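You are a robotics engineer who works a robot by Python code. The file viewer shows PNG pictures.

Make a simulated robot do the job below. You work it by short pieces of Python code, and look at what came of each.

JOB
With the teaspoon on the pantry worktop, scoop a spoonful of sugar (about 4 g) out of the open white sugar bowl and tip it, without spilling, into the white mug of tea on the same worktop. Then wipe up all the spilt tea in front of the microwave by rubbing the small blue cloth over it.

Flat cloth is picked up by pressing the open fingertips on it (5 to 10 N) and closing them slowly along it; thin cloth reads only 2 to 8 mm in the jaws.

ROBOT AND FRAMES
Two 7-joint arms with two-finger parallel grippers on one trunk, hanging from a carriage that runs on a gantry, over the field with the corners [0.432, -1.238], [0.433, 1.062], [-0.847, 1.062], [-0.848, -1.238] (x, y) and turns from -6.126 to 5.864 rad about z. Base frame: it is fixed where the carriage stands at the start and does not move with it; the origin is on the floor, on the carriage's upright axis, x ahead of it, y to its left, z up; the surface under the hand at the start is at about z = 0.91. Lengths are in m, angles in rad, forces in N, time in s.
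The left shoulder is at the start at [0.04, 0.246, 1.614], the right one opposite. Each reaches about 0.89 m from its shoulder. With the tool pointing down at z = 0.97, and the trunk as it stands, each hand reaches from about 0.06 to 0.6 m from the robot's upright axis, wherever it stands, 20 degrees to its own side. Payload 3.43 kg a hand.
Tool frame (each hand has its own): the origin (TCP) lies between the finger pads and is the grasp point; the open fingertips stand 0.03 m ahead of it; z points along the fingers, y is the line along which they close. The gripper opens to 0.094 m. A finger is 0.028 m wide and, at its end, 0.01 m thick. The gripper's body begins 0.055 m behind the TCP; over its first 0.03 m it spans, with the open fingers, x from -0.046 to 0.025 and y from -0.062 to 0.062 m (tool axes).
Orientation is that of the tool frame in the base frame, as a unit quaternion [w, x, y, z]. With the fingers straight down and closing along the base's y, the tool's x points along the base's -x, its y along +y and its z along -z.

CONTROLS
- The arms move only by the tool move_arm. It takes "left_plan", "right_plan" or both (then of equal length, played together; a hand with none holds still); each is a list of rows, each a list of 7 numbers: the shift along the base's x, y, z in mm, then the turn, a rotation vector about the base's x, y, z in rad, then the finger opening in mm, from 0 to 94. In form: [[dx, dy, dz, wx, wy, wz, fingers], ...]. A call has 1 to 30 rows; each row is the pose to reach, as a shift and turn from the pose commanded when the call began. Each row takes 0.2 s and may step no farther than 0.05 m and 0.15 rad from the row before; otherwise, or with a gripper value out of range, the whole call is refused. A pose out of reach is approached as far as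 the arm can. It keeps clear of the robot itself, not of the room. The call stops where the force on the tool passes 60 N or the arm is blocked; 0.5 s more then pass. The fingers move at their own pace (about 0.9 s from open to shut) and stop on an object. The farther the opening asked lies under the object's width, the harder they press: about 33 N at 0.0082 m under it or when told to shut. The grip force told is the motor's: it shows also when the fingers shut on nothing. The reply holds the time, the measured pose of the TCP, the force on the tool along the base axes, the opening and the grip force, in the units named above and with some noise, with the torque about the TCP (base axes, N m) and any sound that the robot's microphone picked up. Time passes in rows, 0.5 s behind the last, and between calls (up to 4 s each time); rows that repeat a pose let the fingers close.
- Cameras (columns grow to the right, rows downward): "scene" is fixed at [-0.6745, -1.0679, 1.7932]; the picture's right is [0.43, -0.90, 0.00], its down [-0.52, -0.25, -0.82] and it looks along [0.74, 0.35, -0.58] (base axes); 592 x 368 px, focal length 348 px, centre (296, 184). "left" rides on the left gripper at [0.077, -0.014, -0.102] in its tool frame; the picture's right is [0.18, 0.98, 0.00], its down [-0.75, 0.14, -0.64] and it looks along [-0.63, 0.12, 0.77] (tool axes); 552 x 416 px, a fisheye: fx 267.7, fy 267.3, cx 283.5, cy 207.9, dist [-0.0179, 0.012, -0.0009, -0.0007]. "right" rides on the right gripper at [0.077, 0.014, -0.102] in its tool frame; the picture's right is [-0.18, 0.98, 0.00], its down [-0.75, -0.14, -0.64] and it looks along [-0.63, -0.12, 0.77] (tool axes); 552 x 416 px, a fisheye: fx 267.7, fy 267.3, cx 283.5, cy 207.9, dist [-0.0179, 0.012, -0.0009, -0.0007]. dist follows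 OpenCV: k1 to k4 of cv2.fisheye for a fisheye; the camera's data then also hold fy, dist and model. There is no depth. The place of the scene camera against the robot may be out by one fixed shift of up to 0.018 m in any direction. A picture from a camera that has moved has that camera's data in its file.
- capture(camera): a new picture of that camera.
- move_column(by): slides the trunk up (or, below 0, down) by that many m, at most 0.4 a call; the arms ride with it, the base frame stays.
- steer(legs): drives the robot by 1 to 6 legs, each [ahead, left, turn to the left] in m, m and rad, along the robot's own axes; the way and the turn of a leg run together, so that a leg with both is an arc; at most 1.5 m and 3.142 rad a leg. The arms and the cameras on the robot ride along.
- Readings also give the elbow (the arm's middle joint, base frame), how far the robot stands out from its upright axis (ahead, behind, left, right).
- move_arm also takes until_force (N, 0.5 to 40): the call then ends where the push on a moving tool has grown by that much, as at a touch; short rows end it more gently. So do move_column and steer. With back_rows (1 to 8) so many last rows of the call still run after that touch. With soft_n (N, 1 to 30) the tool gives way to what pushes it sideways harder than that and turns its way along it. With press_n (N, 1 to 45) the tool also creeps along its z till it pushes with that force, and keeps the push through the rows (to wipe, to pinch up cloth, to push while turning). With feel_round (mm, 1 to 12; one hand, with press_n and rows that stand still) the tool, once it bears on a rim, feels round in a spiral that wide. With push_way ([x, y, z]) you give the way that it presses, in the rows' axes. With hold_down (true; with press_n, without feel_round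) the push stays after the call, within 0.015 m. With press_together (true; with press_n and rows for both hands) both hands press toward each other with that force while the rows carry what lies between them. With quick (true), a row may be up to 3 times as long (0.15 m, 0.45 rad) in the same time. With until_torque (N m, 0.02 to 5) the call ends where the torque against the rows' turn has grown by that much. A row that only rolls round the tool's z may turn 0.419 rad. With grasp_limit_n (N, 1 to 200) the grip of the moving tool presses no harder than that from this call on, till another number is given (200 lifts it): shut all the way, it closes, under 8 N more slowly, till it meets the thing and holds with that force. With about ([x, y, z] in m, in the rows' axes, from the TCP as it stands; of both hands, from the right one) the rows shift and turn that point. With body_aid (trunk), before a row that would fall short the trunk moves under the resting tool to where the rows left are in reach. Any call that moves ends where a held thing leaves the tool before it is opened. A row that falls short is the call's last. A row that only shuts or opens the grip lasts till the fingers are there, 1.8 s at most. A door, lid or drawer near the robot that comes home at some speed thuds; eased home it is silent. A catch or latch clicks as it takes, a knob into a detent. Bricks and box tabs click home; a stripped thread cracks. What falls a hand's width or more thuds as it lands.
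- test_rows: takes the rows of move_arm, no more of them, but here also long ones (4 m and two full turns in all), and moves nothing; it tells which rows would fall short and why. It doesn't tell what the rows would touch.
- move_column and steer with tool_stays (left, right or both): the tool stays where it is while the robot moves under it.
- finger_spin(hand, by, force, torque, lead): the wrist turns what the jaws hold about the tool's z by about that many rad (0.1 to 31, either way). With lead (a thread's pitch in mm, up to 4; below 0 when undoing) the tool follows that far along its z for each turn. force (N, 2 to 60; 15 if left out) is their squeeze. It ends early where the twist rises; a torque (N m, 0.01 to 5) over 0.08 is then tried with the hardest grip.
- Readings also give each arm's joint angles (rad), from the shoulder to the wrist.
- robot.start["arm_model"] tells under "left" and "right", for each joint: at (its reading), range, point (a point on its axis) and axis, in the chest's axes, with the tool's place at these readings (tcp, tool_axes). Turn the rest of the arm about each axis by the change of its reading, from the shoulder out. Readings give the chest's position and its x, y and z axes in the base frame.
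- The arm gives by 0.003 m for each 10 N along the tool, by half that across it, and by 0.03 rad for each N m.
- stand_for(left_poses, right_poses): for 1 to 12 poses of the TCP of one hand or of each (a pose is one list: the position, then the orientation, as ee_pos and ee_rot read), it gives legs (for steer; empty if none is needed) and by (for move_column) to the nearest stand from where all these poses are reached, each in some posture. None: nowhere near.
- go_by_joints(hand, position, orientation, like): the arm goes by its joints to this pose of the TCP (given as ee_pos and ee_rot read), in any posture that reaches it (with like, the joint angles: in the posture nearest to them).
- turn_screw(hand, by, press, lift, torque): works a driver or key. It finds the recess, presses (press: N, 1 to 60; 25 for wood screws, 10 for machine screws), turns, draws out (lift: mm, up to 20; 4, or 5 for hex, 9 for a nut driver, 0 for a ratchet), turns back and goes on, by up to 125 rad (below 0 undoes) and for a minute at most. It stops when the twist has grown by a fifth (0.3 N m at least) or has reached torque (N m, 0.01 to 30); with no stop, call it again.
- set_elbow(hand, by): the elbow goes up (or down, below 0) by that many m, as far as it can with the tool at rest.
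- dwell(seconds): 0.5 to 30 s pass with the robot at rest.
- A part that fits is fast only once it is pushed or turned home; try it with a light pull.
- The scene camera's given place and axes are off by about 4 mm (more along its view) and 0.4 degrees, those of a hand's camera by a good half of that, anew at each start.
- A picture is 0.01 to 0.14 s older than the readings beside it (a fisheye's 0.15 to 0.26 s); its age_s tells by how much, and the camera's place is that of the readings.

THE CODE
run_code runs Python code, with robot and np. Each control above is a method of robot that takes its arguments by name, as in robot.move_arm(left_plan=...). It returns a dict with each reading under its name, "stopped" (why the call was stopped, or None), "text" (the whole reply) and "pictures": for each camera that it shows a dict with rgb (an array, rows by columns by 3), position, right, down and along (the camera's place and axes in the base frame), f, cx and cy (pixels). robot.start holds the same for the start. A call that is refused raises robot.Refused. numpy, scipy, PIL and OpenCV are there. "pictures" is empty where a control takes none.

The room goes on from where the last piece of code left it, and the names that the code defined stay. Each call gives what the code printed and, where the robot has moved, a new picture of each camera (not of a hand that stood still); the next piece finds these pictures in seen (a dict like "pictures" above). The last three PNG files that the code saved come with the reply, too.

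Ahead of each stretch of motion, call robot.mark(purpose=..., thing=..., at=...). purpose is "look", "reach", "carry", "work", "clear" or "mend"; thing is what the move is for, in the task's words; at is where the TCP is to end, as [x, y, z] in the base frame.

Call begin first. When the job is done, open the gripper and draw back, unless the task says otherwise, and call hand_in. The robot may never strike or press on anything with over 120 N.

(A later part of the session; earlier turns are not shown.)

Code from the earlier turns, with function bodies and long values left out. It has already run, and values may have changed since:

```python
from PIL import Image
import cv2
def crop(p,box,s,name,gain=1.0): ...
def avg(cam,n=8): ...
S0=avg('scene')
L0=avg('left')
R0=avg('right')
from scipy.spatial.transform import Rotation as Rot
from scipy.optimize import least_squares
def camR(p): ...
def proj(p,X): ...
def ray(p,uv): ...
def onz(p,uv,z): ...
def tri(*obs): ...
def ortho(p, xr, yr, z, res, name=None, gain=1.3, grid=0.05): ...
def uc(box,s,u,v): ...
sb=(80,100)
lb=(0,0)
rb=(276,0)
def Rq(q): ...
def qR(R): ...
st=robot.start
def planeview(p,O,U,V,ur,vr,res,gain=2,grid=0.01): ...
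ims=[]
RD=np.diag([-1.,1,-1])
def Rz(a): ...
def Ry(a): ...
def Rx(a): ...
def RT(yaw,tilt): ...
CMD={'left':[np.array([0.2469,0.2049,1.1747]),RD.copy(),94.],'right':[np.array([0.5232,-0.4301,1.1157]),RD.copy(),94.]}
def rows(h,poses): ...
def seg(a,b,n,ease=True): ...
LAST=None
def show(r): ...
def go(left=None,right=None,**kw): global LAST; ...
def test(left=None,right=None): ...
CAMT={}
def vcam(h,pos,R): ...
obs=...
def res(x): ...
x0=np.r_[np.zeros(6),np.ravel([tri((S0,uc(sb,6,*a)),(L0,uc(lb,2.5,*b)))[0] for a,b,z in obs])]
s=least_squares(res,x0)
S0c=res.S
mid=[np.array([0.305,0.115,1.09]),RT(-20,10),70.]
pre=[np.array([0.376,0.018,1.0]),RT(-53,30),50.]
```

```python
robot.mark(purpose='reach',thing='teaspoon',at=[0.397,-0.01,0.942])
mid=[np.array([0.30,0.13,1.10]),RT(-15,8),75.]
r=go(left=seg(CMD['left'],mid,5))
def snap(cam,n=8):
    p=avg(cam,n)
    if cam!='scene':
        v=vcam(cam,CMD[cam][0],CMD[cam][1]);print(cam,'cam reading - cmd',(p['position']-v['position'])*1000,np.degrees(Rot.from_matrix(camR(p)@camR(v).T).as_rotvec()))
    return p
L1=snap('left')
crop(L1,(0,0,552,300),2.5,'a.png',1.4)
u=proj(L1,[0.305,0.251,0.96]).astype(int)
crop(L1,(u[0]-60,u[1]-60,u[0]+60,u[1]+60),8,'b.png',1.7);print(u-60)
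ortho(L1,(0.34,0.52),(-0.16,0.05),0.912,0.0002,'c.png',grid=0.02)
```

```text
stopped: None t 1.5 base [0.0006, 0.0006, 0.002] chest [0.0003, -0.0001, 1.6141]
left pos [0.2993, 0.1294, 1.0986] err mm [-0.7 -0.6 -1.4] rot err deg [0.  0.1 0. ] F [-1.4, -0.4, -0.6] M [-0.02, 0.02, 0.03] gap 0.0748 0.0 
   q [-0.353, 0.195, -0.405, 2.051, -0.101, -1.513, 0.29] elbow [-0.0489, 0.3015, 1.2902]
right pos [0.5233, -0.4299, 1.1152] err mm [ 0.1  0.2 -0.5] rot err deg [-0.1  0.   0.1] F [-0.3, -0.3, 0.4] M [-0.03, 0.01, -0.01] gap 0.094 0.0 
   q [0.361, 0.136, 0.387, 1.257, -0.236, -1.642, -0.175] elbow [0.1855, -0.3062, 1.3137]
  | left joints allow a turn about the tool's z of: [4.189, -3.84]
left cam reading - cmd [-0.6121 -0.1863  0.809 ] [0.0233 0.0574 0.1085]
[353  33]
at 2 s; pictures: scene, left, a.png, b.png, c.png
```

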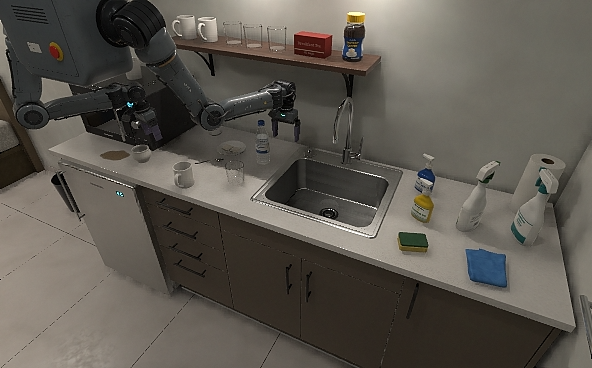

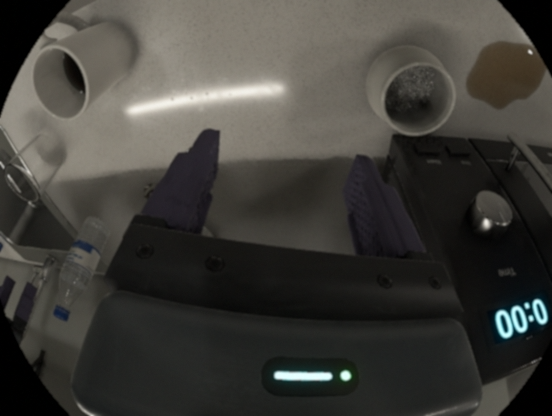

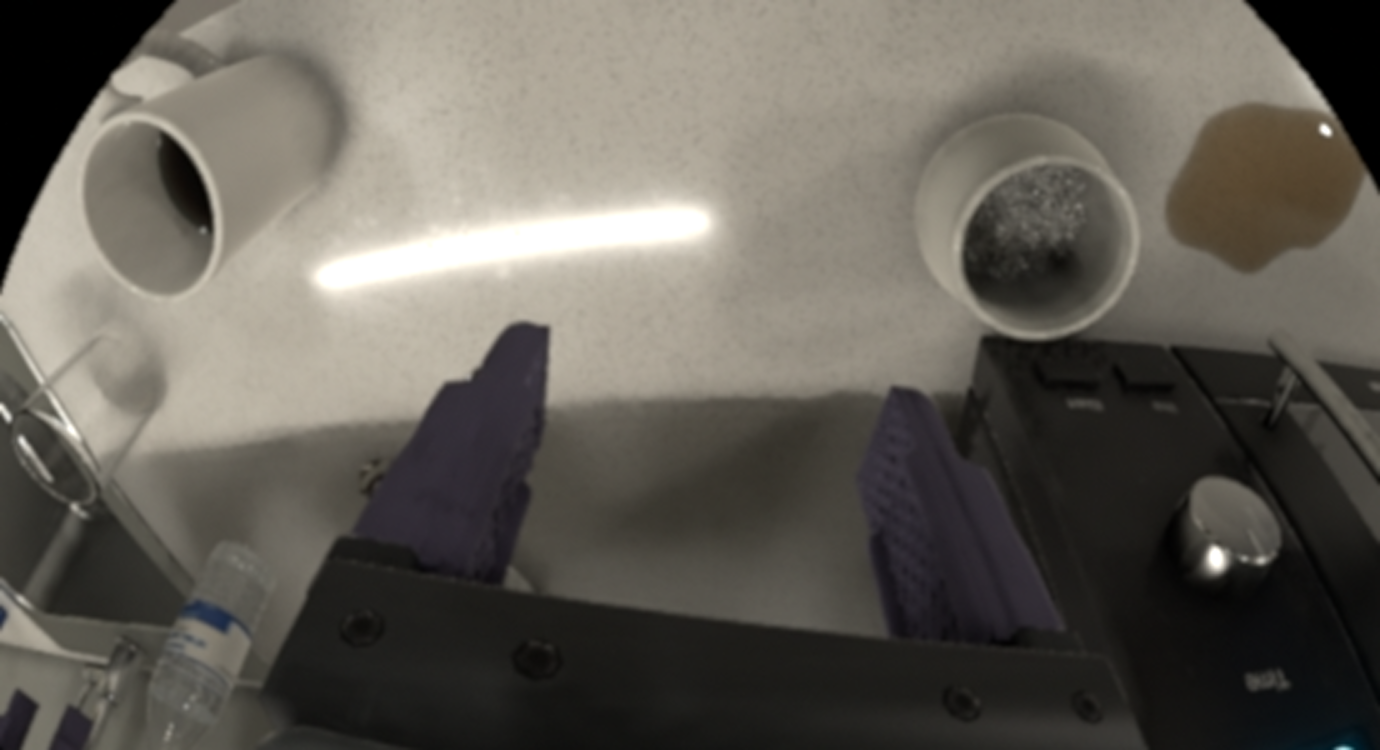

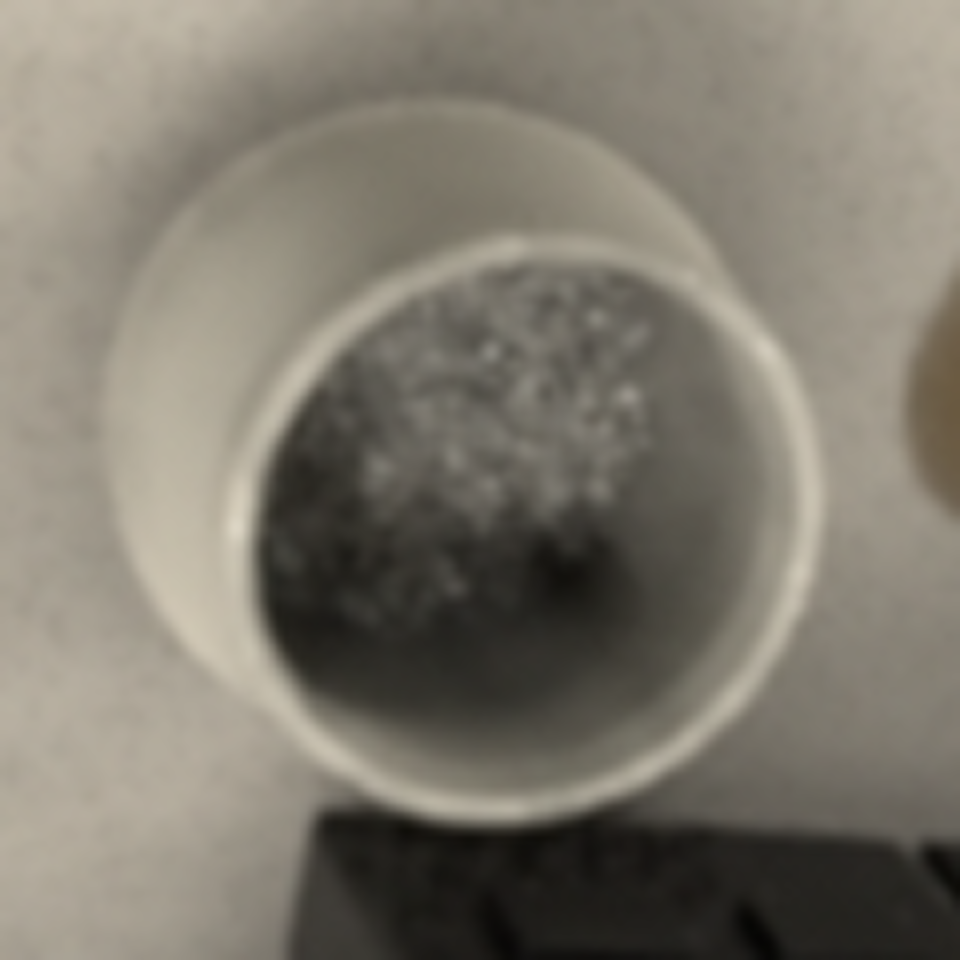

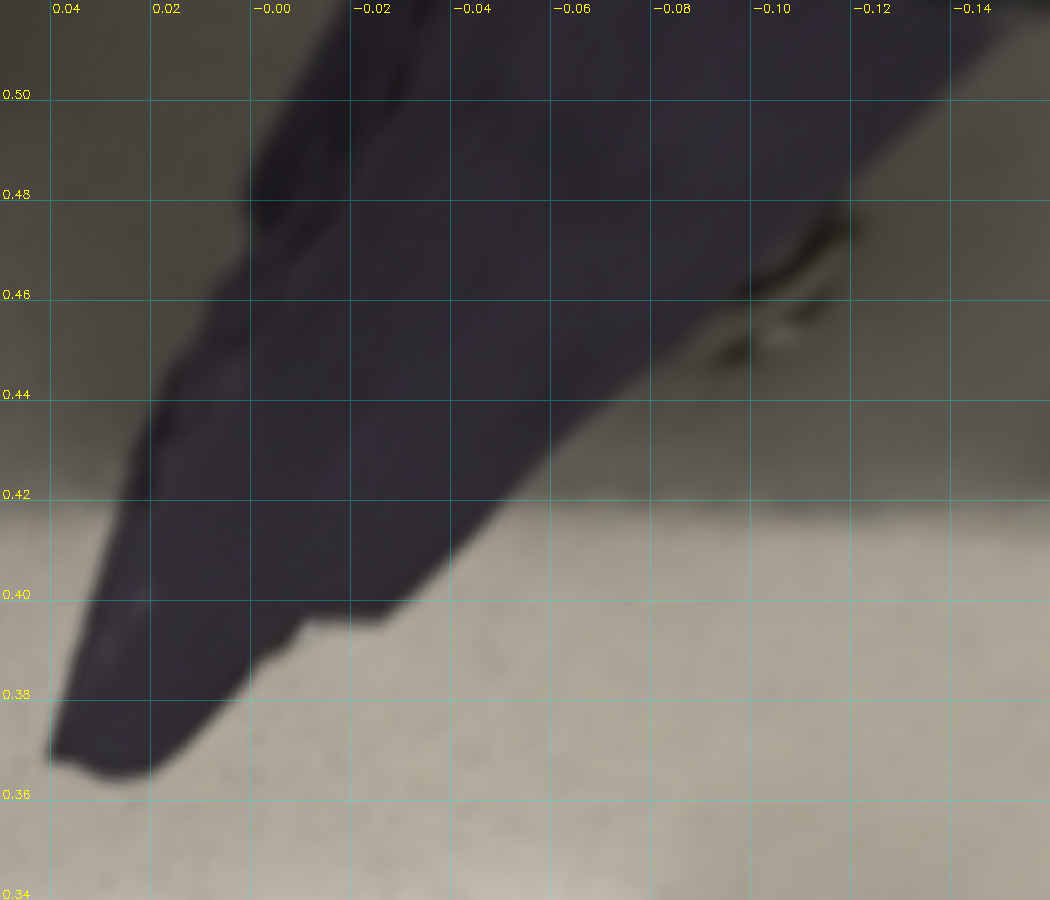

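```python
def fitcirc(sets,x0,fix=None):
    def f(x):
        x=np.array(x); 
        o=[]
        for p,pts in sets:
            for uv in pts:
                X=onz(p,uv,x[2]);o.append((np.hypot(*(X[:2]-x[:2]))-x[3])*1000)
        if fix is not None: o+=list((x[:2]-fix)*1e4)
        return o
    s=least_squares(f,x0);return s.x,np.round(np.std(s.fun),2)
b0=(260,85);b1=(353,33)
rim0=[uc(b0,10,*q) for q in [(520,288),(380,315),(270,410),(225,540),(245,660),(305,745),(400,803),(510,822),(620,800),(740,730),(803,620),(812,520),(780,420),(660,320)]]
rim1=[uc(b1,8,*q) for q in [(520,246),(400,285),(300,375),(240,520),(258,645),(325,748),(410,797),(500,810),(620,783),(730,700),(800,580),(812,480),(768,352),(660,268)]]
BOWL,e=fitcirc([(L0,rim0),(L1,rim1)],[0.305,0.25,0.97,0.037]);print('rim',BOWL,e)
sg0=[uc(b0,10,*q) for q in [(310,605),(440,655),(580,625),(670,580),(725,500),(730,450)]]
sg1=[uc(b1,8,*q) for q in [(370,625),(420,625),(500,600),(580,545),(615,500),(648,430),(648,330)]]
print('sugar',fitcirc([(L0,sg0),(L1,sg1)],[0.305,0.25,0.93,0.037],BOWL[:2]),fitcirc([(L1,sg1)],[0.305,0.25,0.93,0.037],BOWL[:2]))
o0=[uc(b0,10,*q) for q in [(170,430),(200,300),(300,195),(480,143),(640,180),(760,280),(830,430)]]
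o1=[uc(b1,8,*q) for q in [(108,420),(130,280),(240,155),(430,100),(580,135),(690,235),(130,550),(200,660)]]
print('outer',fitcirc([(L0,o0),(L1,o1)],[0.305,0.25,0.94,0.045],BOWL[:2]))
m0=[uc(lb,2.5,*q) for q in [(165,120),(130,140),(118,190),(135,238),(170,259),(200,240),(214,195),(200,145)]]
m1=[uc(lb,2.5,*q) for q in [(135,117),(98,135),(82,190),(100,255),(160,296),(200,285),(219,235),(205,170),(175,132)]]
MUG,e=fitcirc([(L0,m0),(L1,m1)],[0.235,-0.07,1.0,0.037]);print('mug',MUG,e)
print('mw corner',tri((L0,uc(b0,10,372,828)),(L1,uc(b1,8,314,815))))
print('knob',tri((L0,uc(lb,2.5,877,556)),(L1,uc(lb,2.5,1236,522))))
print('spill tip',tri((L0,uc(lb,2.5,1001,398)),(L1,uc(lb,2.5,1248,272))))
print('handle bottom',tri((S0c,uc(sb,6,265,245)),(L1,uc(lb,2.5,1280,338))))
# plane sweep of the sugar surface
from scipy.ndimage import gaussian_filter as gf
c=BOWL[:2]
for z in np.arange(0.912,0.962,0.002):
    ims=[];m=True
    for p in (L0,L1):
        im=ortho(p,(c[0]-0.04,c[0]+0.04),(c[1]-0.04,c[1]+0.04),z,0.0005,gain=2,grid=0).astype(float).mean(2)
        xs=np.arange(c[0]+0.04,c[0]-0.04,-0.0005);ys=np.arange(c[1]+0.04,c[1]-0.04,-0.0005);X,Y=np.meshgrid(xs,ys,indexing='ij')
        t=(BOWL[2]-z)/(p['position'][2]-z)
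        m=m&(np.hypot(X+(p['position'][0]-X)*t-c[0],Y+(p['position'][1]-Y)*t-c[1])<0.029)&(np.hypot(X-c[0],Y-c[1])<0.034)
        im=np.log(im+5);ims.append(gf(im,1)-gf(im,4))
    print(round(z,3),m.sum(),round(np.corrcoef(ims[0][m],ims[1][m])[0,1],2),end=' | ')
Image.fromarray(np.hstack([ortho(p,(c[0]-0.05,c[0]+0.07),(c[1]-0.05,c[1]+0.07),0.93,0.0002,gain=2.2,grid=0.02) for p in (L0,L1)])).save('a.png')
```

```text
rim [0.3044 0.2516 0.9757 0.0372] 0.48
sugar (array([0.3044, 0.2516, 0.9329, 0.0346]), np.float64(0.88)) (array([0.3044, 0.2516, 0.9306, 0.0362]), np.float64(0.44))
outer (array([0.3044, 0.2515, 0.9404, 0.045 ]), np.float64(0.9))
mug [ 0.2323 -0.0582  1.0179  0.0349] 1.24
mw corner (array([0.3747, 0.2498, 0.9257]), [array([-0.1,  0.2]), array([ 0. , -0.3])])
knob (array([0.3424, 0.2947, 1.0752]), [array([-0.6,  1.2]), array([ 0.6, -1.6])])
spill tip (array([0.3342, 0.4233, 0.9018]), [array([-0. ,  0.2]), array([ 0. , -0.2])])
handle bottom (array([0.3395, 0.3983, 0.9649]), [array([-0.3, -0.1]), array([-1. ,  0.2])])
0.912 4132 -0.17 | 0.914 4357 -0.15 | 0.916 4588 -0.12 | 0.918 4823 -0.07 | 0.92 5052 -0.04 | 0.922 5288 -0.01 | 0.924 5529 0.02 | 0.926 5776 0.05 | 0.928 6015 0.08 | 0.93 6260 0.12 | 0.932 6513 0.16 | 0.934 6757 0.17 | 0.936 7007 0.16 | 0.938 7259 0.16 | 0.94 7509 0.14 | 0.942 7761 0.09 | 0.944 8013 0.04 | 0.946 8271 -0.0 | 0.948 8529 -0.04 | 0.95 8776 -0.05 | 0.952 9028 -0.06 | 0.954 9280 -0.05 | 0.956 9523 -0.03 | 0.958 9765 -0.0 | 0.96 9987 0.02 |
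at 2 s; pictures: a.png
```

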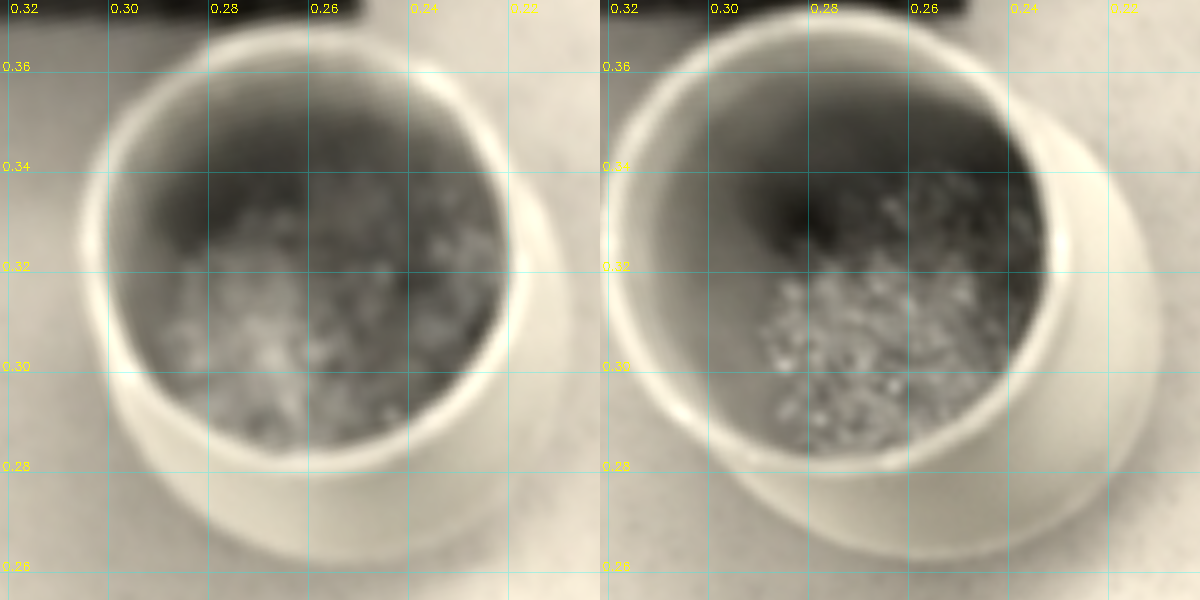

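```python
pre=[np.array([0.380,0.012,1.0]),RT(-53,25),56.]
r=go(left=seg(CMD['left'],pre,7))
L2=snap('left')
d=np.array([0.6,-0.8,0])
a=planeview(S0c,[0.3875,0.003,0.91],d,[0,0,-1],(-0.02,0.18),(-0.04,0.02),0.0002,1.4)
b=planeview(R0,[0.3875,0.003,0.91],d,[0,0,-1],(-0.02,0.18),(-0.04,0.02),0.0002,2)
c=planeview(L2,[0.3875,0.003,0.91],d,[-0.8,-0.6,0],(-0.02,0.18),(-0.03,0.03),0.0002,1.6)
e=planeview(L0,[0.3875,0.003,0.91],d,[-0.8,-0.6,0],(-0.02,0.18),(-0.03,0.03),0.0002,1.6)
Image.fromarray(np.vstack([a,b,c,e])).save('a.png')
crop(L2,(210,70,350,210),7,'b.png',1.6)
```

```text
stopped: None t 3.5 base [0.0006, 0.0006, 0.002] chest [0.0004, -0.0001, 1.6141]
left pos [0.3793, 0.0121, 0.9992] err mm [-0.7  0.1 -0.8] rot err deg [-0.2  0.1  0. ] F [1.0, 0.6, 1.4] M [-0.02, -0.02, -0.02] gap 0.0578 0.1 
   q [-0.066, 0.103, -0.511, 1.478, -0.372, -0.927, -0.045] elbow [0.0442, 0.2659, 1.2756]
right pos [0.5234, -0.4299, 1.1152] err mm [ 0.2  0.2 -0.5] rot err deg [-0.1  0.   0.1] F [0.3, 0.0, 0.0] M [0.01, 0.0, -0.01] gap 0.094 0.0 
   q [0.361, 0.136, 0.387, 1.257, -0.236, -1.642, -0.175] elbow [0.1855, -0.3062, 1.3137]
  | left joints allow a turn about the tool's z of: [4.887, -0.873]
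left cam reading - cmd [-1.9785  1.0652 -0.6018] [-0.0182  0.0624  0.2017]
at 4 s; pictures: scene, left, a.png, b.png
```

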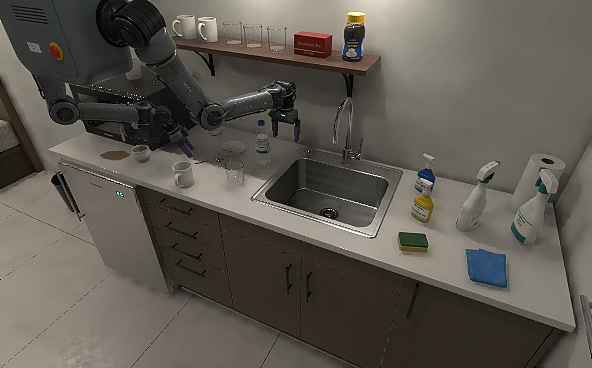

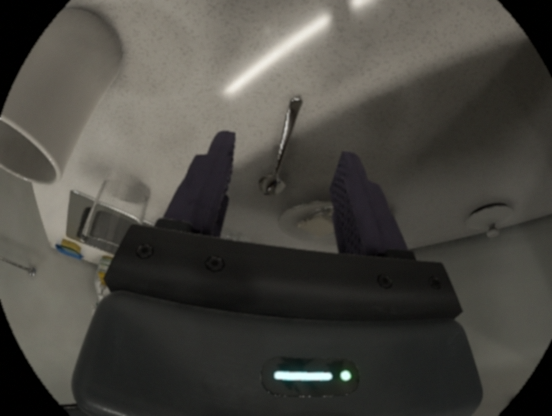

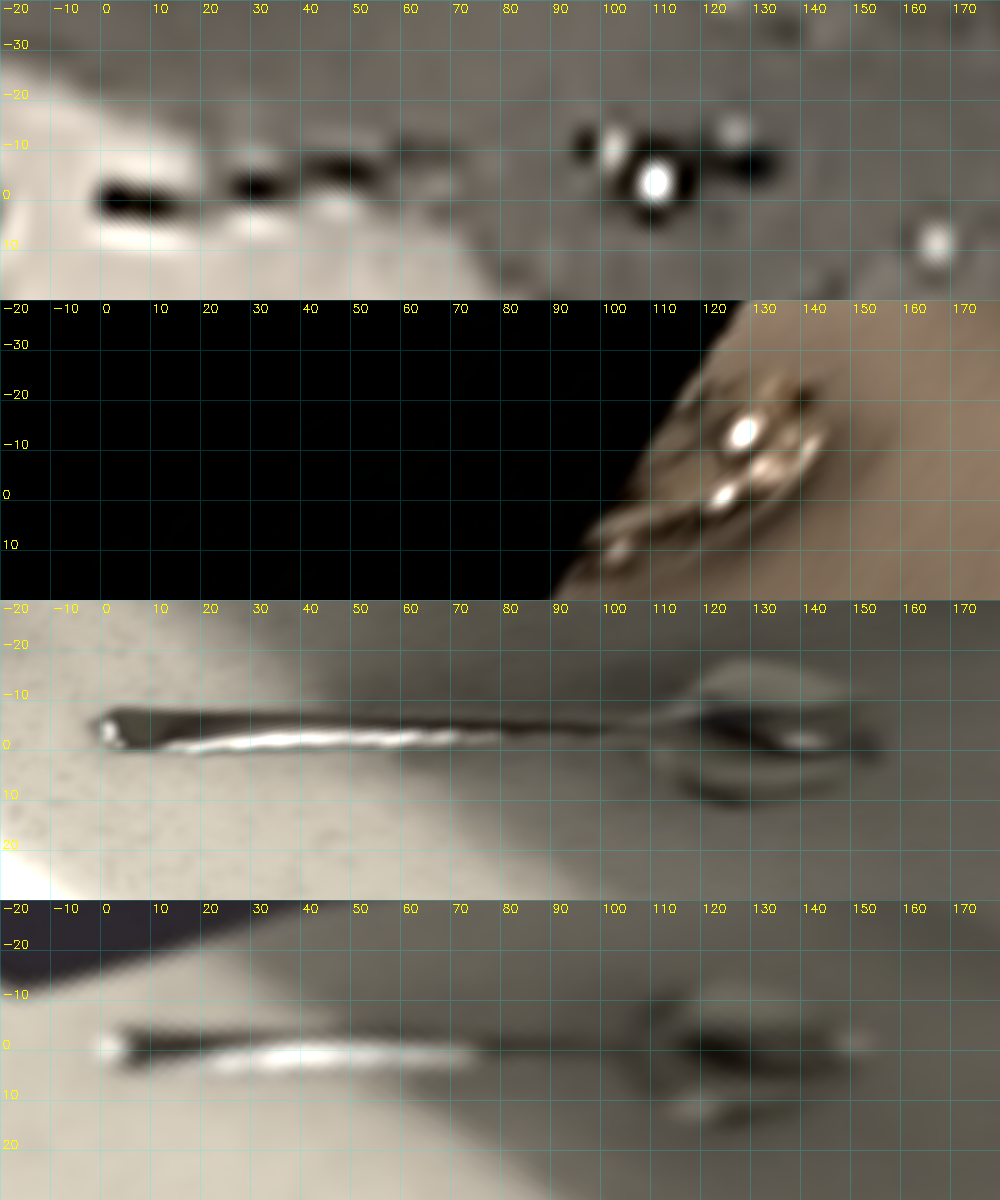

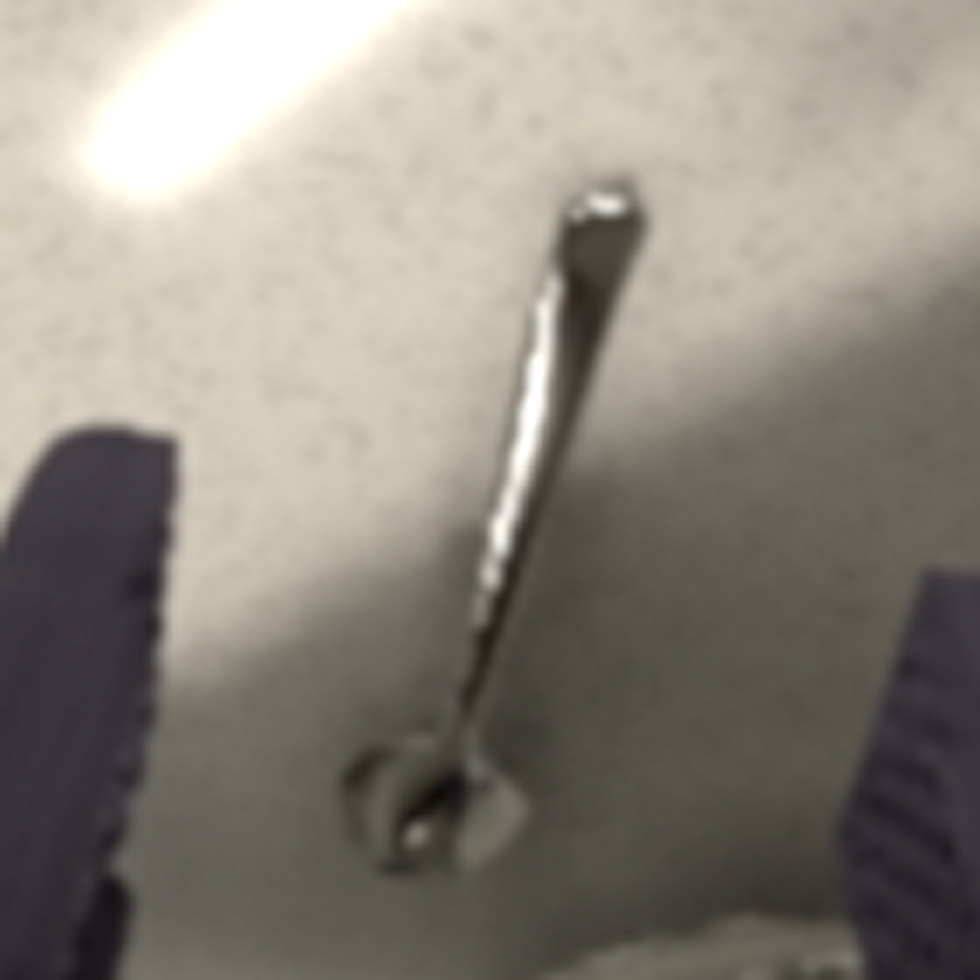

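```python
for i in range(3):
    r=robot.capture(camera='left');p=r['pictures']['left'];R=Rq(r['left_ee_rot']) if 'left_ee_rot' in r else None
    print(r.keys() if i==0 else '',p['position'],p['along'],p['age_s'])
print(r['text'])
print(Rq(LAST['left_ee_rot']).T@(p['position']-LAST['left_ee_pos']))
ims=[ortho(p,(0.2,0.48),(-0.1,0.25),0.91,0.0007,gain=1.3,grid=0) for p in (L0,L1,L2)]
def hp(im):
    g=np.log(im.astype(float).mean(2)+5);return gf(g,0.8)-gf(g,4)
Image.fromarray(np.vstack([np.hstack(ims),np.repeat(np.clip(128+np.hstack([hp(i) for i in ims])*4000,0,255).astype(np.uint8)[...,None],3,2)])).save('a.png')
crop(L2,(0,0,552,300),2.5,'b.png',1.6)
```

```text
dict_keys(['stopped', 'text', 'taken', 'pictures']) [0.2989 0.0948 1.0593] [ 0.6344 -0.6433 -0.4285] 0.166
 [0.2989 0.0948 1.0593] [ 0.6344 -0.6433 -0.4285] 0.166
 [0.2989 0.0948 1.0593] [ 0.6344 -0.6433 -0.4285] 0.166
taken
[ 0.0782 -0.0145 -0.1029]
at 4 s; pictures: a.png, b.png
```

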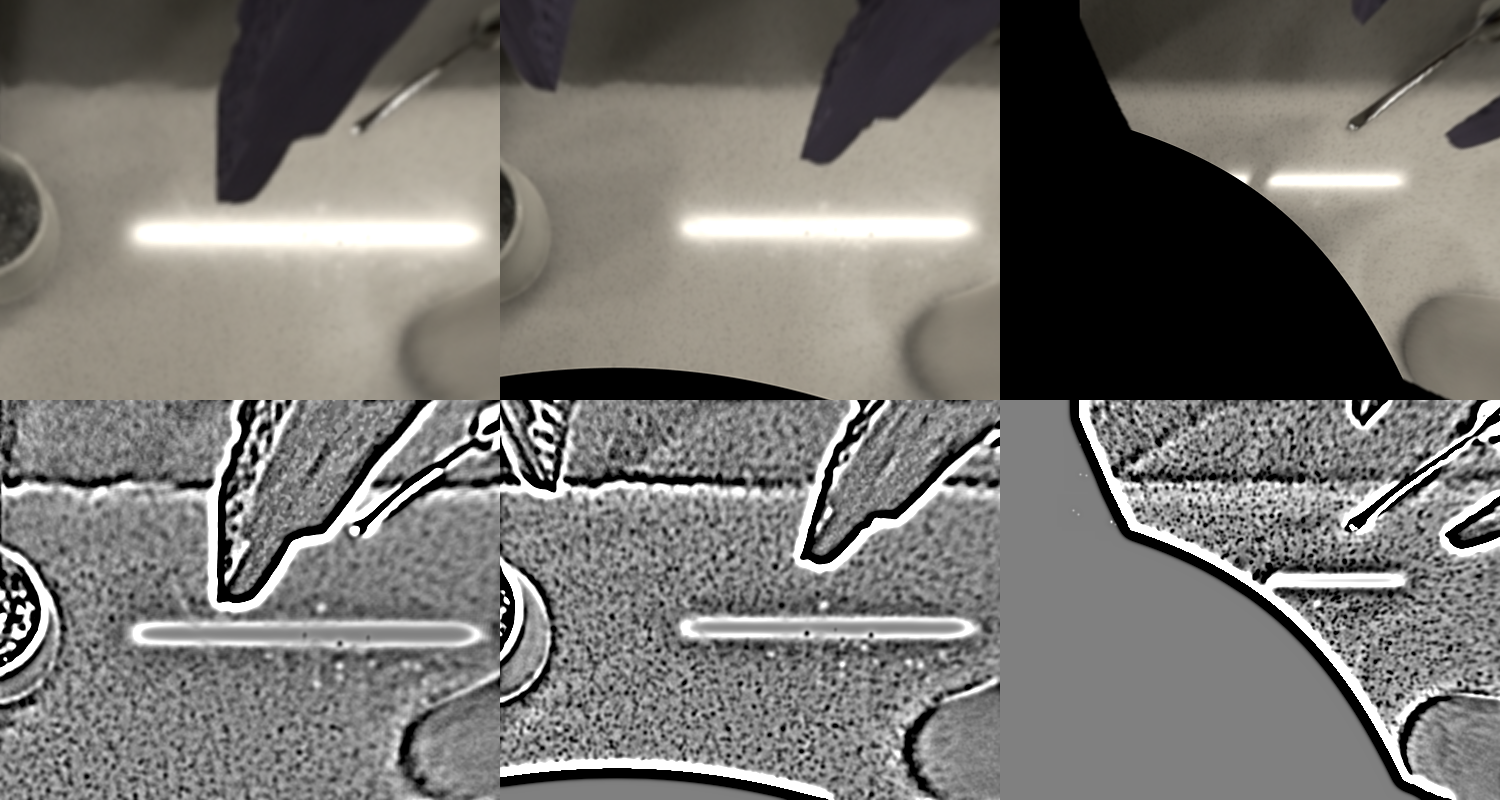

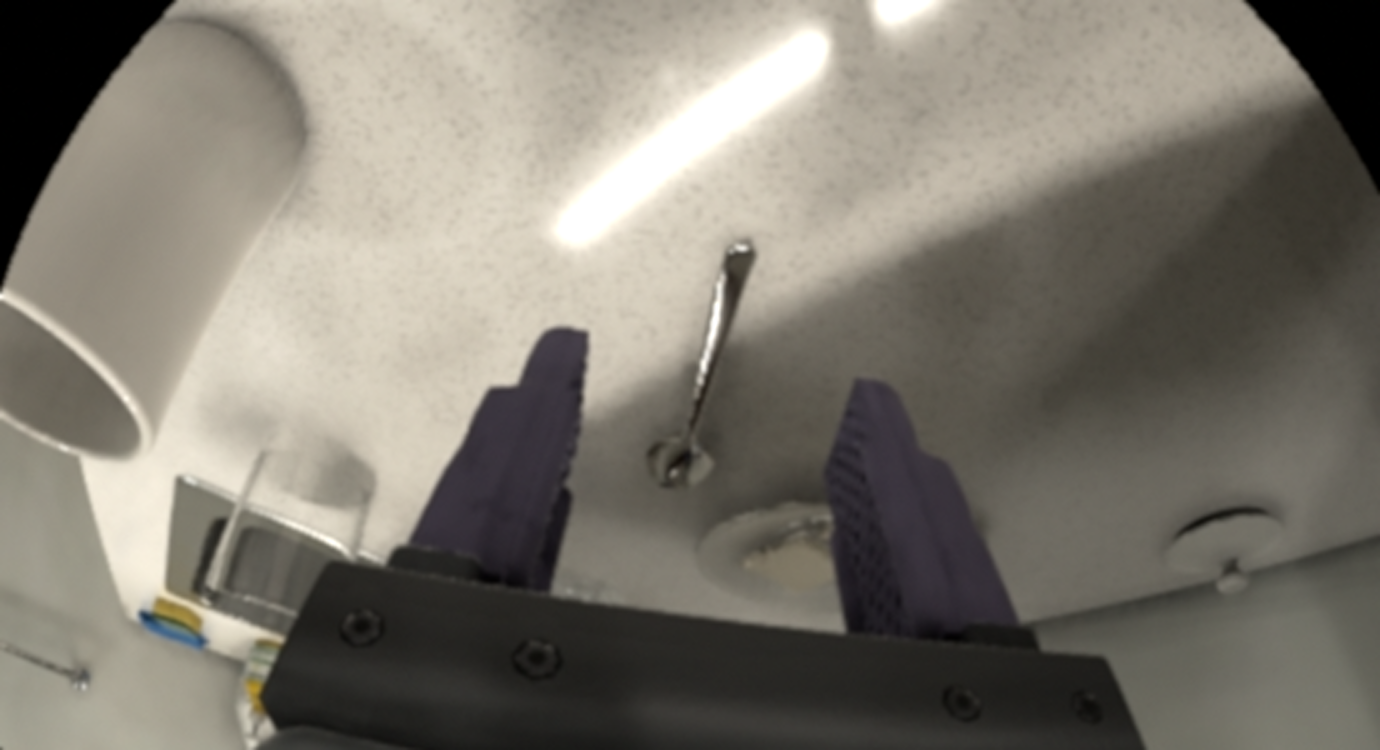

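```python
from scipy.ndimage import minimum_filter,maximum_filter
def hpo(p,xr,yr,z,res):
    xs=np.arange(xr[1],xr[0],-res);ys=np.arange(yr[1],yr[0],-res);X,Y=np.meshgrid(xs,ys,indexing='ij')
    uv=proj(p,np.stack([X,Y,np.full_like(X,z)],-1)).astype(np.float32)
    g=np.log(np.maximum(cv2.remap(np.asarray(p['rgb']).mean(2).astype(np.float32),uv[...,0],uv[...,1],cv2.INTER_CUBIC),0)+5)
    return (gf(g,1.0)-gf(g,4)).astype(np.float32),g
def matches(pa,pb,xr,yr,z=0.91,res=0.0007,w=22,sr=14,th=0.4):
    A,ga=hpo(pa,xr,yr,z,res);B,gb=hpo(pb,xr,yr,z,res);out=[]
    for i in range(w+sr,A.shape[0]-w-sr,28):
        for j in range(w+sr,A.shape[1]-w-sr,28):
            a=A[i-w:i+w+1,j-w:j+w+1];b=B[i-w-sr:i+w+sr+1,j-w-sr:j+w+sr+1]
            if abs(a).max()>0.045 or abs(b[sr:-sr,sr:-sr]).max()>0.06 or ga[i,j]<3.6 or gb[i,j]<3.6: continue
            c=cv2.matchTemplate(np.clip(b,-.04,.04),a,cv2.TM_CCOEFF_NORMED);k,l=np.unravel_index(c.argmax(),c.shape)
            if c.max()<th or min(k,l)<1 or max(k,l)>2*sr-1: continue
            dk=k-sr+0.5*(c[k-1,l]-c[k+1,l])/(c[k-1,l]-2*c[k,l]+c[k+1,l]);dl=l-sr+0.5*(c[k,l-1]-c[k,l+1])/(c[k,l-1]-2*c[k,l]+c[k,l+1])
            Xa=np.array([xr[1]-i*res,yr[1]-j*res,z]);Xb=Xa-[dk*res,dl*res,0]
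            out.append((proj(pa,Xa),proj(pb,Xb),Xa,Xb-Xa,c.max()))
    return out
VIEWS={'L0':(L0,'left',[0.2469,0.2047,1.1747]),'L1':(L1,'left',[0.2993,0.1294,1.0986]),'L2':(L2,'left',[0.3793,0.0121,0.9992]),'R0':(R0,'right',[0.5234,-0.4299,1.1153])}
MT={}
for a,b in (('L0','L1'),('L0','L2'),('L1','L2')):
    MT[a,b]=matches(VIEWS[a][0],VIEWS[b][0],(0.15,0.6),(-0.25,0.55));m=MT[a,b]
    print(a,b,len(m),np.median([q[3] for q in m],0)*1000,np.std([q[3] for q in m],0)*1000,np.median([q[4] for q in m]))
def mkcam(p,h,tcp,mount,dp=np.zeros(6)):
    Rt=camR(p)@CAMT[h][1].T;Rt=Rot.from_rotvec(dp[3:]).as_matrix()@Rt
    M=Rt@Rot.from_rotvec(mount[3:]).as_matrix()@CAMT[h][1]
    q=dict(p);q.update(position=np.array(tcp)+dp[:3]+Rt@(CAMT[h][0]+mount[:3]),right=M[:,0],down=M[:,1],along=M[:,2],tcp=np.array(tcp)+dp[:3],Rt=Rt);return q
def bundle(zprior=(0.91,0.004),extra=None):
    names=list(VIEWS)
    def cams(x):
        return {n:mkcam(*VIEWS[n],x[:6] if VIEWS[n][1]=='left' else x[6:12],x[13+6*i:19+6*i]) for i,n in enumerate(names)}
    def f(x):
        C=cams(x);o=list(x[:3]/0.0015)+list(x[3:6]/0.004)+list(x[6:9]/0.0015)+list(x[9:12]/0.004)+[(x[12]-zprior[0])/zprior[1]]
        for i in range(len(names)): o+=list(x[13+6*i:16+6*i]/0.0005)+list(x[16+6*i:19+6*i]/0.0015)
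        for (a,b),m in MT.items():
            for q in m[::max(1,len(m)//30)]: o+=list((onz(C[a],q[0],x[12])-onz(C[b],q[1],x[12]))[:2]/0.0003)
        if extra: o+=extra(C,x)
        return np.array(o)
    x=np.zeros(13+6*len(names));x[12]=0.91
    s=least_squares(f,x,loss='soft_l1',x_scale=0.001)
    cov=np.linalg.inv(s.jac.T@s.jac)
    print('cost',s.cost,len(s.fun),'mountL',s.x[:6]*1000,'mountR',s.x[6:12]*1000,'z',s.x[12],'sd',np.sqrt(np.diag(cov))[:13]*1000);print(s.x[13:].reshape(-1,6)*1000)
    return s.x,cams(s.x)
XB,C=bundle()
BOWL,e=fitcirc([(C['L0'],rim0),(C['L1'],rim1)],[0.305,0.25,0.97,0.037]);print('rim',BOWL,e)
m2=[uc(lb,2.5,*q) for q in [(5,297),(60,322),(110,370),(142,420),(140,450),(110,458),(50,440),(5,412)]]
MUG,e=fitcirc([(C['L0'],m0),(C['L1'],m1),(C['L2'],m2)],[0.235,-0.07,1.0,0.037]);print('mug',MUG,e)
print('end',tri((C['L0'],uc((90,135),14,838,205)),(C['L2'],uc((210,70),7,612,182))),onz(C['L2'],uc((210,70),7,612,182),XB[12]+0.002))
print('tip',tri((C['L0'],uc((90,135),14,150,722)),(C['L2'],uc((210,70),7,412,877))),onz(C['L2'],uc((210,70),7,412,877),XB[12]+0.008))
```

```text
L0 L1 163 [ 1.5849 -1.4801  0.    ] [1.3458 2.6075 0.    ] 0.79540545
L0 L2 29 [3.0246 4.4386 0.    ] [1.6016 1.1665 0.    ] 0.6091437
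L1 L2 68 [-0.2349  5.4924  0.    ] [1.1322 2.2466 0.    ] 0.549016
cost 266.4213770896842 229 mountL [-4.1095 -1.3265  0.3092  1.99   -0.0767 -1.1286] mountR [-0. -0.  0.  0.  0. -0.] z 0.9117309046545424 sd [1.4116 1.4106 1.4162 2.0956 2.1487 3.6133 1.5    1.5    1.5    4.     4.     4.     1.8492]
[[-0.0452 -0.3852 -0.3519 -1.1064  2.0551  0.2725]
 [ 0.4474  0.8113  0.1917  3.6899 -0.2742  1.9446]
 [-0.353  -0.1241  0.0852 -1.782  -0.4981 -2.276 ]
 [ 0.      0.      0.      0.      0.      0.    ]]
rim [0.3078 0.2484 0.9764 0.0369] 0.34
mug [ 0.2398 -0.0729  1.0054  0.0372] 1.13
end (array([0.3763, 0.0154, 0.9358]), [array([0. , 0.2]), array([-0.3, -0.4])]) [0.39   0.0022 0.9137]
tip (array([ 0.4824, -0.1214,  0.9144]), [array([-0.2, -0.4]), array([0.7, 0.3])]) [ 0.4749 -0.1138  0.9197]
at 4 s; pictures: none, as the robot has not moved
```

```python
L2b=avg('left')
m=matches(L2,L2b,(0.15,0.6),(-0.25,0.55));print(len(m),np.median([q[3] for q in m],0)*1000)
for (a,b),m in MT.items():
    print(a,b)
    for q in m[::max(1,len(m)//25)]: print(np.round(q[2][:2],3),np.round((onz(C[a],q[0],XB[12])-onz(C[b],q[1],XB[12]))[:2]*1000,1),round(q[4],2),end=' ; ')
    print()
```

```text
148 [ 0.0019 -0.0019  0.    ]
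L0 L1
[0.536 0.133] [-0.6  0.3] 0.42 ; [ 0.496 -0.2  ] [ 0.7 -1.9] 0.42 ; [ 0.477 -0.181] [ 0.2 -0.1] 0.52 ; [ 0.457 -0.161] [0.8 0.1] 0.63 ; [ 0.438 -0.181] [-1.3  2. ] 0.88 ; [ 0.418 -0.22 ] [-0.7  0.2] 0.82 ; [ 0.398 -0.102] [-0.4  0.2] 0.73 ; [0.379 0.192] [ 0.2 -0.1] 0.69 ; [ 0.379 -0.102] [ 0.2 -0.2] 0.83 ; [ 0.379 -0.22 ] [0.2 0.1] 0.89 ; [0.359 0.152] [0.4 0. ] 0.72 ; [ 0.359 -0.102] [ 0.2 -0.2] 0.84 ; [ 0.359 -0.22 ] [0.1 0.2] 0.94 ; [0.34  0.152] [0.3 0. ] 0.57 ; [ 0.34  -0.044] [-0.5 -0.5] 0.88 ; [ 0.34  -0.161] [-0.2  0.2] 0.83 ; [0.32  0.192] [ 0.2 -0.1] 0.56 ; [ 0.32  -0.122] [-0.  0.] 0.78 ; [0.3   0.133] [-3.7  8.2] 0.52 ; [ 0.3   -0.083] [-4.1 -8. ] 0.79 ; [0.281 0.152] [ 0.1 -0. ] 0.83 ; [0.281 0.035] [-0.1 -0.3] 0.81 ; [0.261 0.407] [ 0.  -0.4] 0.7 ; [0.261 0.133] [-0.1 -0.1] 0.86 ; [0.261 0.015] [ 0.1 -0.3] 0.86 ; [0.242 0.309] [0.  0.1] 0.83 ; [0.242 0.054] [-0.1 -0.1] 0.92 ; [ 0.222 -0.063] [ 3.7 -1.7] 0.45 ; 
L0 L2
[ 0.555 -0.181] [1.2 0.8] 0.5 ; [0.536 0.152] [-0.2  0.1] 0.41 ; [ 0.536 -0.181] [0.9 0.5] 0.49 ; [ 0.536 -0.2  ] [ 0.9 -0.3] 0.44 ; [ 0.536 -0.22 ] [-0.9  0.3] 0.4 ; [0.516 0.152] [ 0.6 -0.5] 0.42 ; [ 0.516 -0.161] [-4.3 -1. ] 0.57 ; [ 0.516 -0.181] [-0.3 -0.3] 0.42 ; [ 0.496 -0.161] [ 0.8 -0.1] 0.61 ; [ 0.477 -0.142] [1.  0.3] 0.45 ; [0.418 0.133] [-0.1  0.1] 0.62 ; [ 0.359 -0.122] [ 0.6 -0.6] 0.47 ; [ 0.359 -0.142] [ 0.5 -0. ] 0.62 ; [ 0.359 -0.161] [ 0.2 -0.2] 0.71 ; [ 0.359 -0.181] [ 0.1 -0.3] 0.75 ; [ 0.359 -0.2  ] [-0.3  0.2] 0.73 ; [ 0.359 -0.22 ] [-0.   0.8] 0.81 ; [ 0.34  -0.083] [-0.2  0. ] 0.58 ; [ 0.34  -0.102] [0.1 0.2] 0.62 ; [ 0.34  -0.122] [-0.3  0.4] 0.68 ; [ 0.34  -0.142] [ 0.1 -0.1] 0.67 ; [ 0.34  -0.161] [-0.1 -0.1] 0.68 ; [ 0.34  -0.181] [-0.3  0. ] 0.75 ; [ 0.34 -0.2 ] [-0.3  0.2] 0.68 ; [ 0.34 -0.22] [-5.6  5.9] 0.69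 ; [ 0.32  -0.102] [-0.1  0.1] 0.49 ; [ 0.32  -0.122] [-0.3  0.1] 0.69 ; [ 0.32 -0.22] [ 0.3 -0.6] 0.43 ; [ 0.3  -0.22] [ 0.2 -0.3] 0.53 ; 
L1 L2
[0.575 0.172] [0.  0.1] 0.58 ; [0.575 0.133] [-0.1  0.1] 0.59 ; [0.575 0.094] [1.2 0.1] 0.63 ; [0.575 0.054] [-0.3 -0.1] 0.48 ; [0.575 0.015] [-0.4 -0.1] 0.55 ; [0.555 0.152] [0.4 0. ] 0.54 ; [0.555 0.094] [-0.  -0.1] 0.44 ; [0.555 0.054] [-0.1 -0.2] 0.41 ; [0.555 0.015] [-0.2 -0.2] 0.5 ; [0.536 0.133] [-0.4  0.1] 0.46 ; [0.536 0.054] [ 0.4 -0.8] 0.44 ; [0.536 0.015] [-0.  -0.1] 0.44 ; [0.516 0.113] [-0.4  0.6] 0.46 ; [0.516 0.054] [1.1 7.2] 0.43 ; [0.496 0.133] [-0.1 -0.3] 0.44 ; [0.496 0.094] [-0.1  0.2] 0.46 ; [0.496 0.054] [ 0.1 -0.3] 0.43 ; [0.477 0.152] [-0.3 -0.8] 0.4 ; [0.477 0.074] [ 0.5 -0.2] 0.61 ; [0.477 0.035] [0.  0.1] 0.61 ; [0.457 0.094] [-0.  0.] 0.57 ; [0.457 0.054] [0.1 0.2] 0.76 ; [0.418 0.054] [-3.2 11.9] 0.66 ; [0.398 0.074] [ 0.2 -0. ] 0.74 ; [ 0.359 -0.122] [ 0.2 -0.2] 0.65 ; [ 0.359 -0.161] [0.1 0. ] 0.75 ; [ 0.359 -0.2  ] [-0.1 -0. ] 0.85 ; [ 0.34  -0.083] [-0.1 -0.1] 0.58 ; [ 0.34  -0.122] [-0.2  0.1] 0.74 ; [ 0.34  -0.161] [-0.  -0.2] 0.73 ; [ 0.34 -0.2 ] [ 0.  -0.1] 0.83 ; [ 0.32  -0.122] [-0.2  0.1] 0.79 ; [ 0.3   -0.044] [0.2 0.2] 0.4 ; [ 0.3   -0.083] [-0.2  0.1] 0.63 ;
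at 4 s; pictures: none, as the robot has not moved
```

```python
def prune(th=0.0012):
    for (a,b),m in MT.items(): MT[a,b]=[q for q in m if np.linalg.norm(onz(C[a],q[0],XB[12])-onz(C[b],q[1],XB[12]))<th]
prune();XB,C=bundle()
L0raw=L0;L0=C['L0']
obs[0]=((690,382),(372,376),XB[12]+0.002);obs[4]=((210,332),(1020,326),XB[12])
s=least_squares(res,x0);res(s.x);S0c=res.S;print(s.x[:6],s.cost);print(s.x[6:].reshape(-1,3));L0=L0raw
a=planeview(S0c,[0.5234,-0.43,1.1153],[1,0,0],[0,0,-1],(-0.16,0.1),(-0.28,0.05),0.0004,1.8,0.02)
b=planeview(S0c,[0.5234,-0.43,1.1153],[0.47,-0.883,0],[0,0,-1],(-0.13,0.13),(-0.28,0.05),0.0004,1.8,0.02)
Image.fromarray(np.hstack([a,b])).save('a.png')
print('mw corner',tri((C['L0'],uc(b0,10,372,828)),(C['L1'],uc(b1,8,314,815))))
print('knob',tri((C['L0'],uc(lb,2.5,880,556)),(C['L1'],uc(lb,2.5,1236,522))))
print('handle bottom',tri((S0c,uc(sb,6,265,245)),(C['L1'],uc(lb,2.5,1280,338))))
ims=[planeview(p,[0.378,0,0],[0,-1,0],[0,0,-1],(-0.48,-0.2),(-1.26,-0.9),0.0006,3,0.04) for p in (S0c,C['L0'],C['L1'])]
Image.fromarray(np.hstack(ims)).save('b.png')
p=C['L2'];Image.fromarray(planeview(p,p['tcp']+p['Rt']@[0.025,0,0],p['Rt'][:,1],-p['Rt'][:,2],(-0.08,0.08),(0.03,0.12),0.0002,3)).save('c.png')
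```

```text
cost 84.26490103832117 223 mountL [-3.3964 -0.6911  0.3454  1.3587 -0.4181 -2.044 ] mountR [ 0.  0. -0. -0. -0.  0.] z 0.91073054222695 sd [1.381  1.2244 1.3898 2.0516 1.9459 3.8484 1.5    1.5    1.5    4.     4.     4.     1.7946]
[[-0.0941 -0.2276 -0.1491 -1.13    1.2809  0.3944]
 [ 0.6125  0.6959  0.2396  3.9422 -0.3562  2.1083]
 [-0.3651 -0.2168 -0.0856 -1.1708 -0.3576 -2.6956]
 [ 0.      0.      0.      0.      0.      0.    ]]
[-0.009   0.0147  0.0007  0.0005 -0.001   0.0057] 3.16757986272291
[[ 0.392   0.0018  0.9115]
 [ 0.3805  0.25    0.9246]
 [ 0.3083  0.249   0.9725]
 [ 0.2388 -0.0729  1.0019]
 [ 0.2806  0.4071  0.9111]
 [ 0.5521 -0.2862  1.1211]]
mw corner (array([0.3768, 0.2477, 0.9274]), [array([ 0.1, -0.2]), array([-0. ,  0.2])])
knob (array([0.3478, 0.2957, 1.0724]), [array([-0.4,  0.8]), array([ 0.4, -1.2])])
handle bottom (array([0.3394, 0.3912, 0.9687]), [array([-0.4, -0.1]), array([-1.3,  0.3])])
at 4 s; pictures: a.png, b.png, c.png
```

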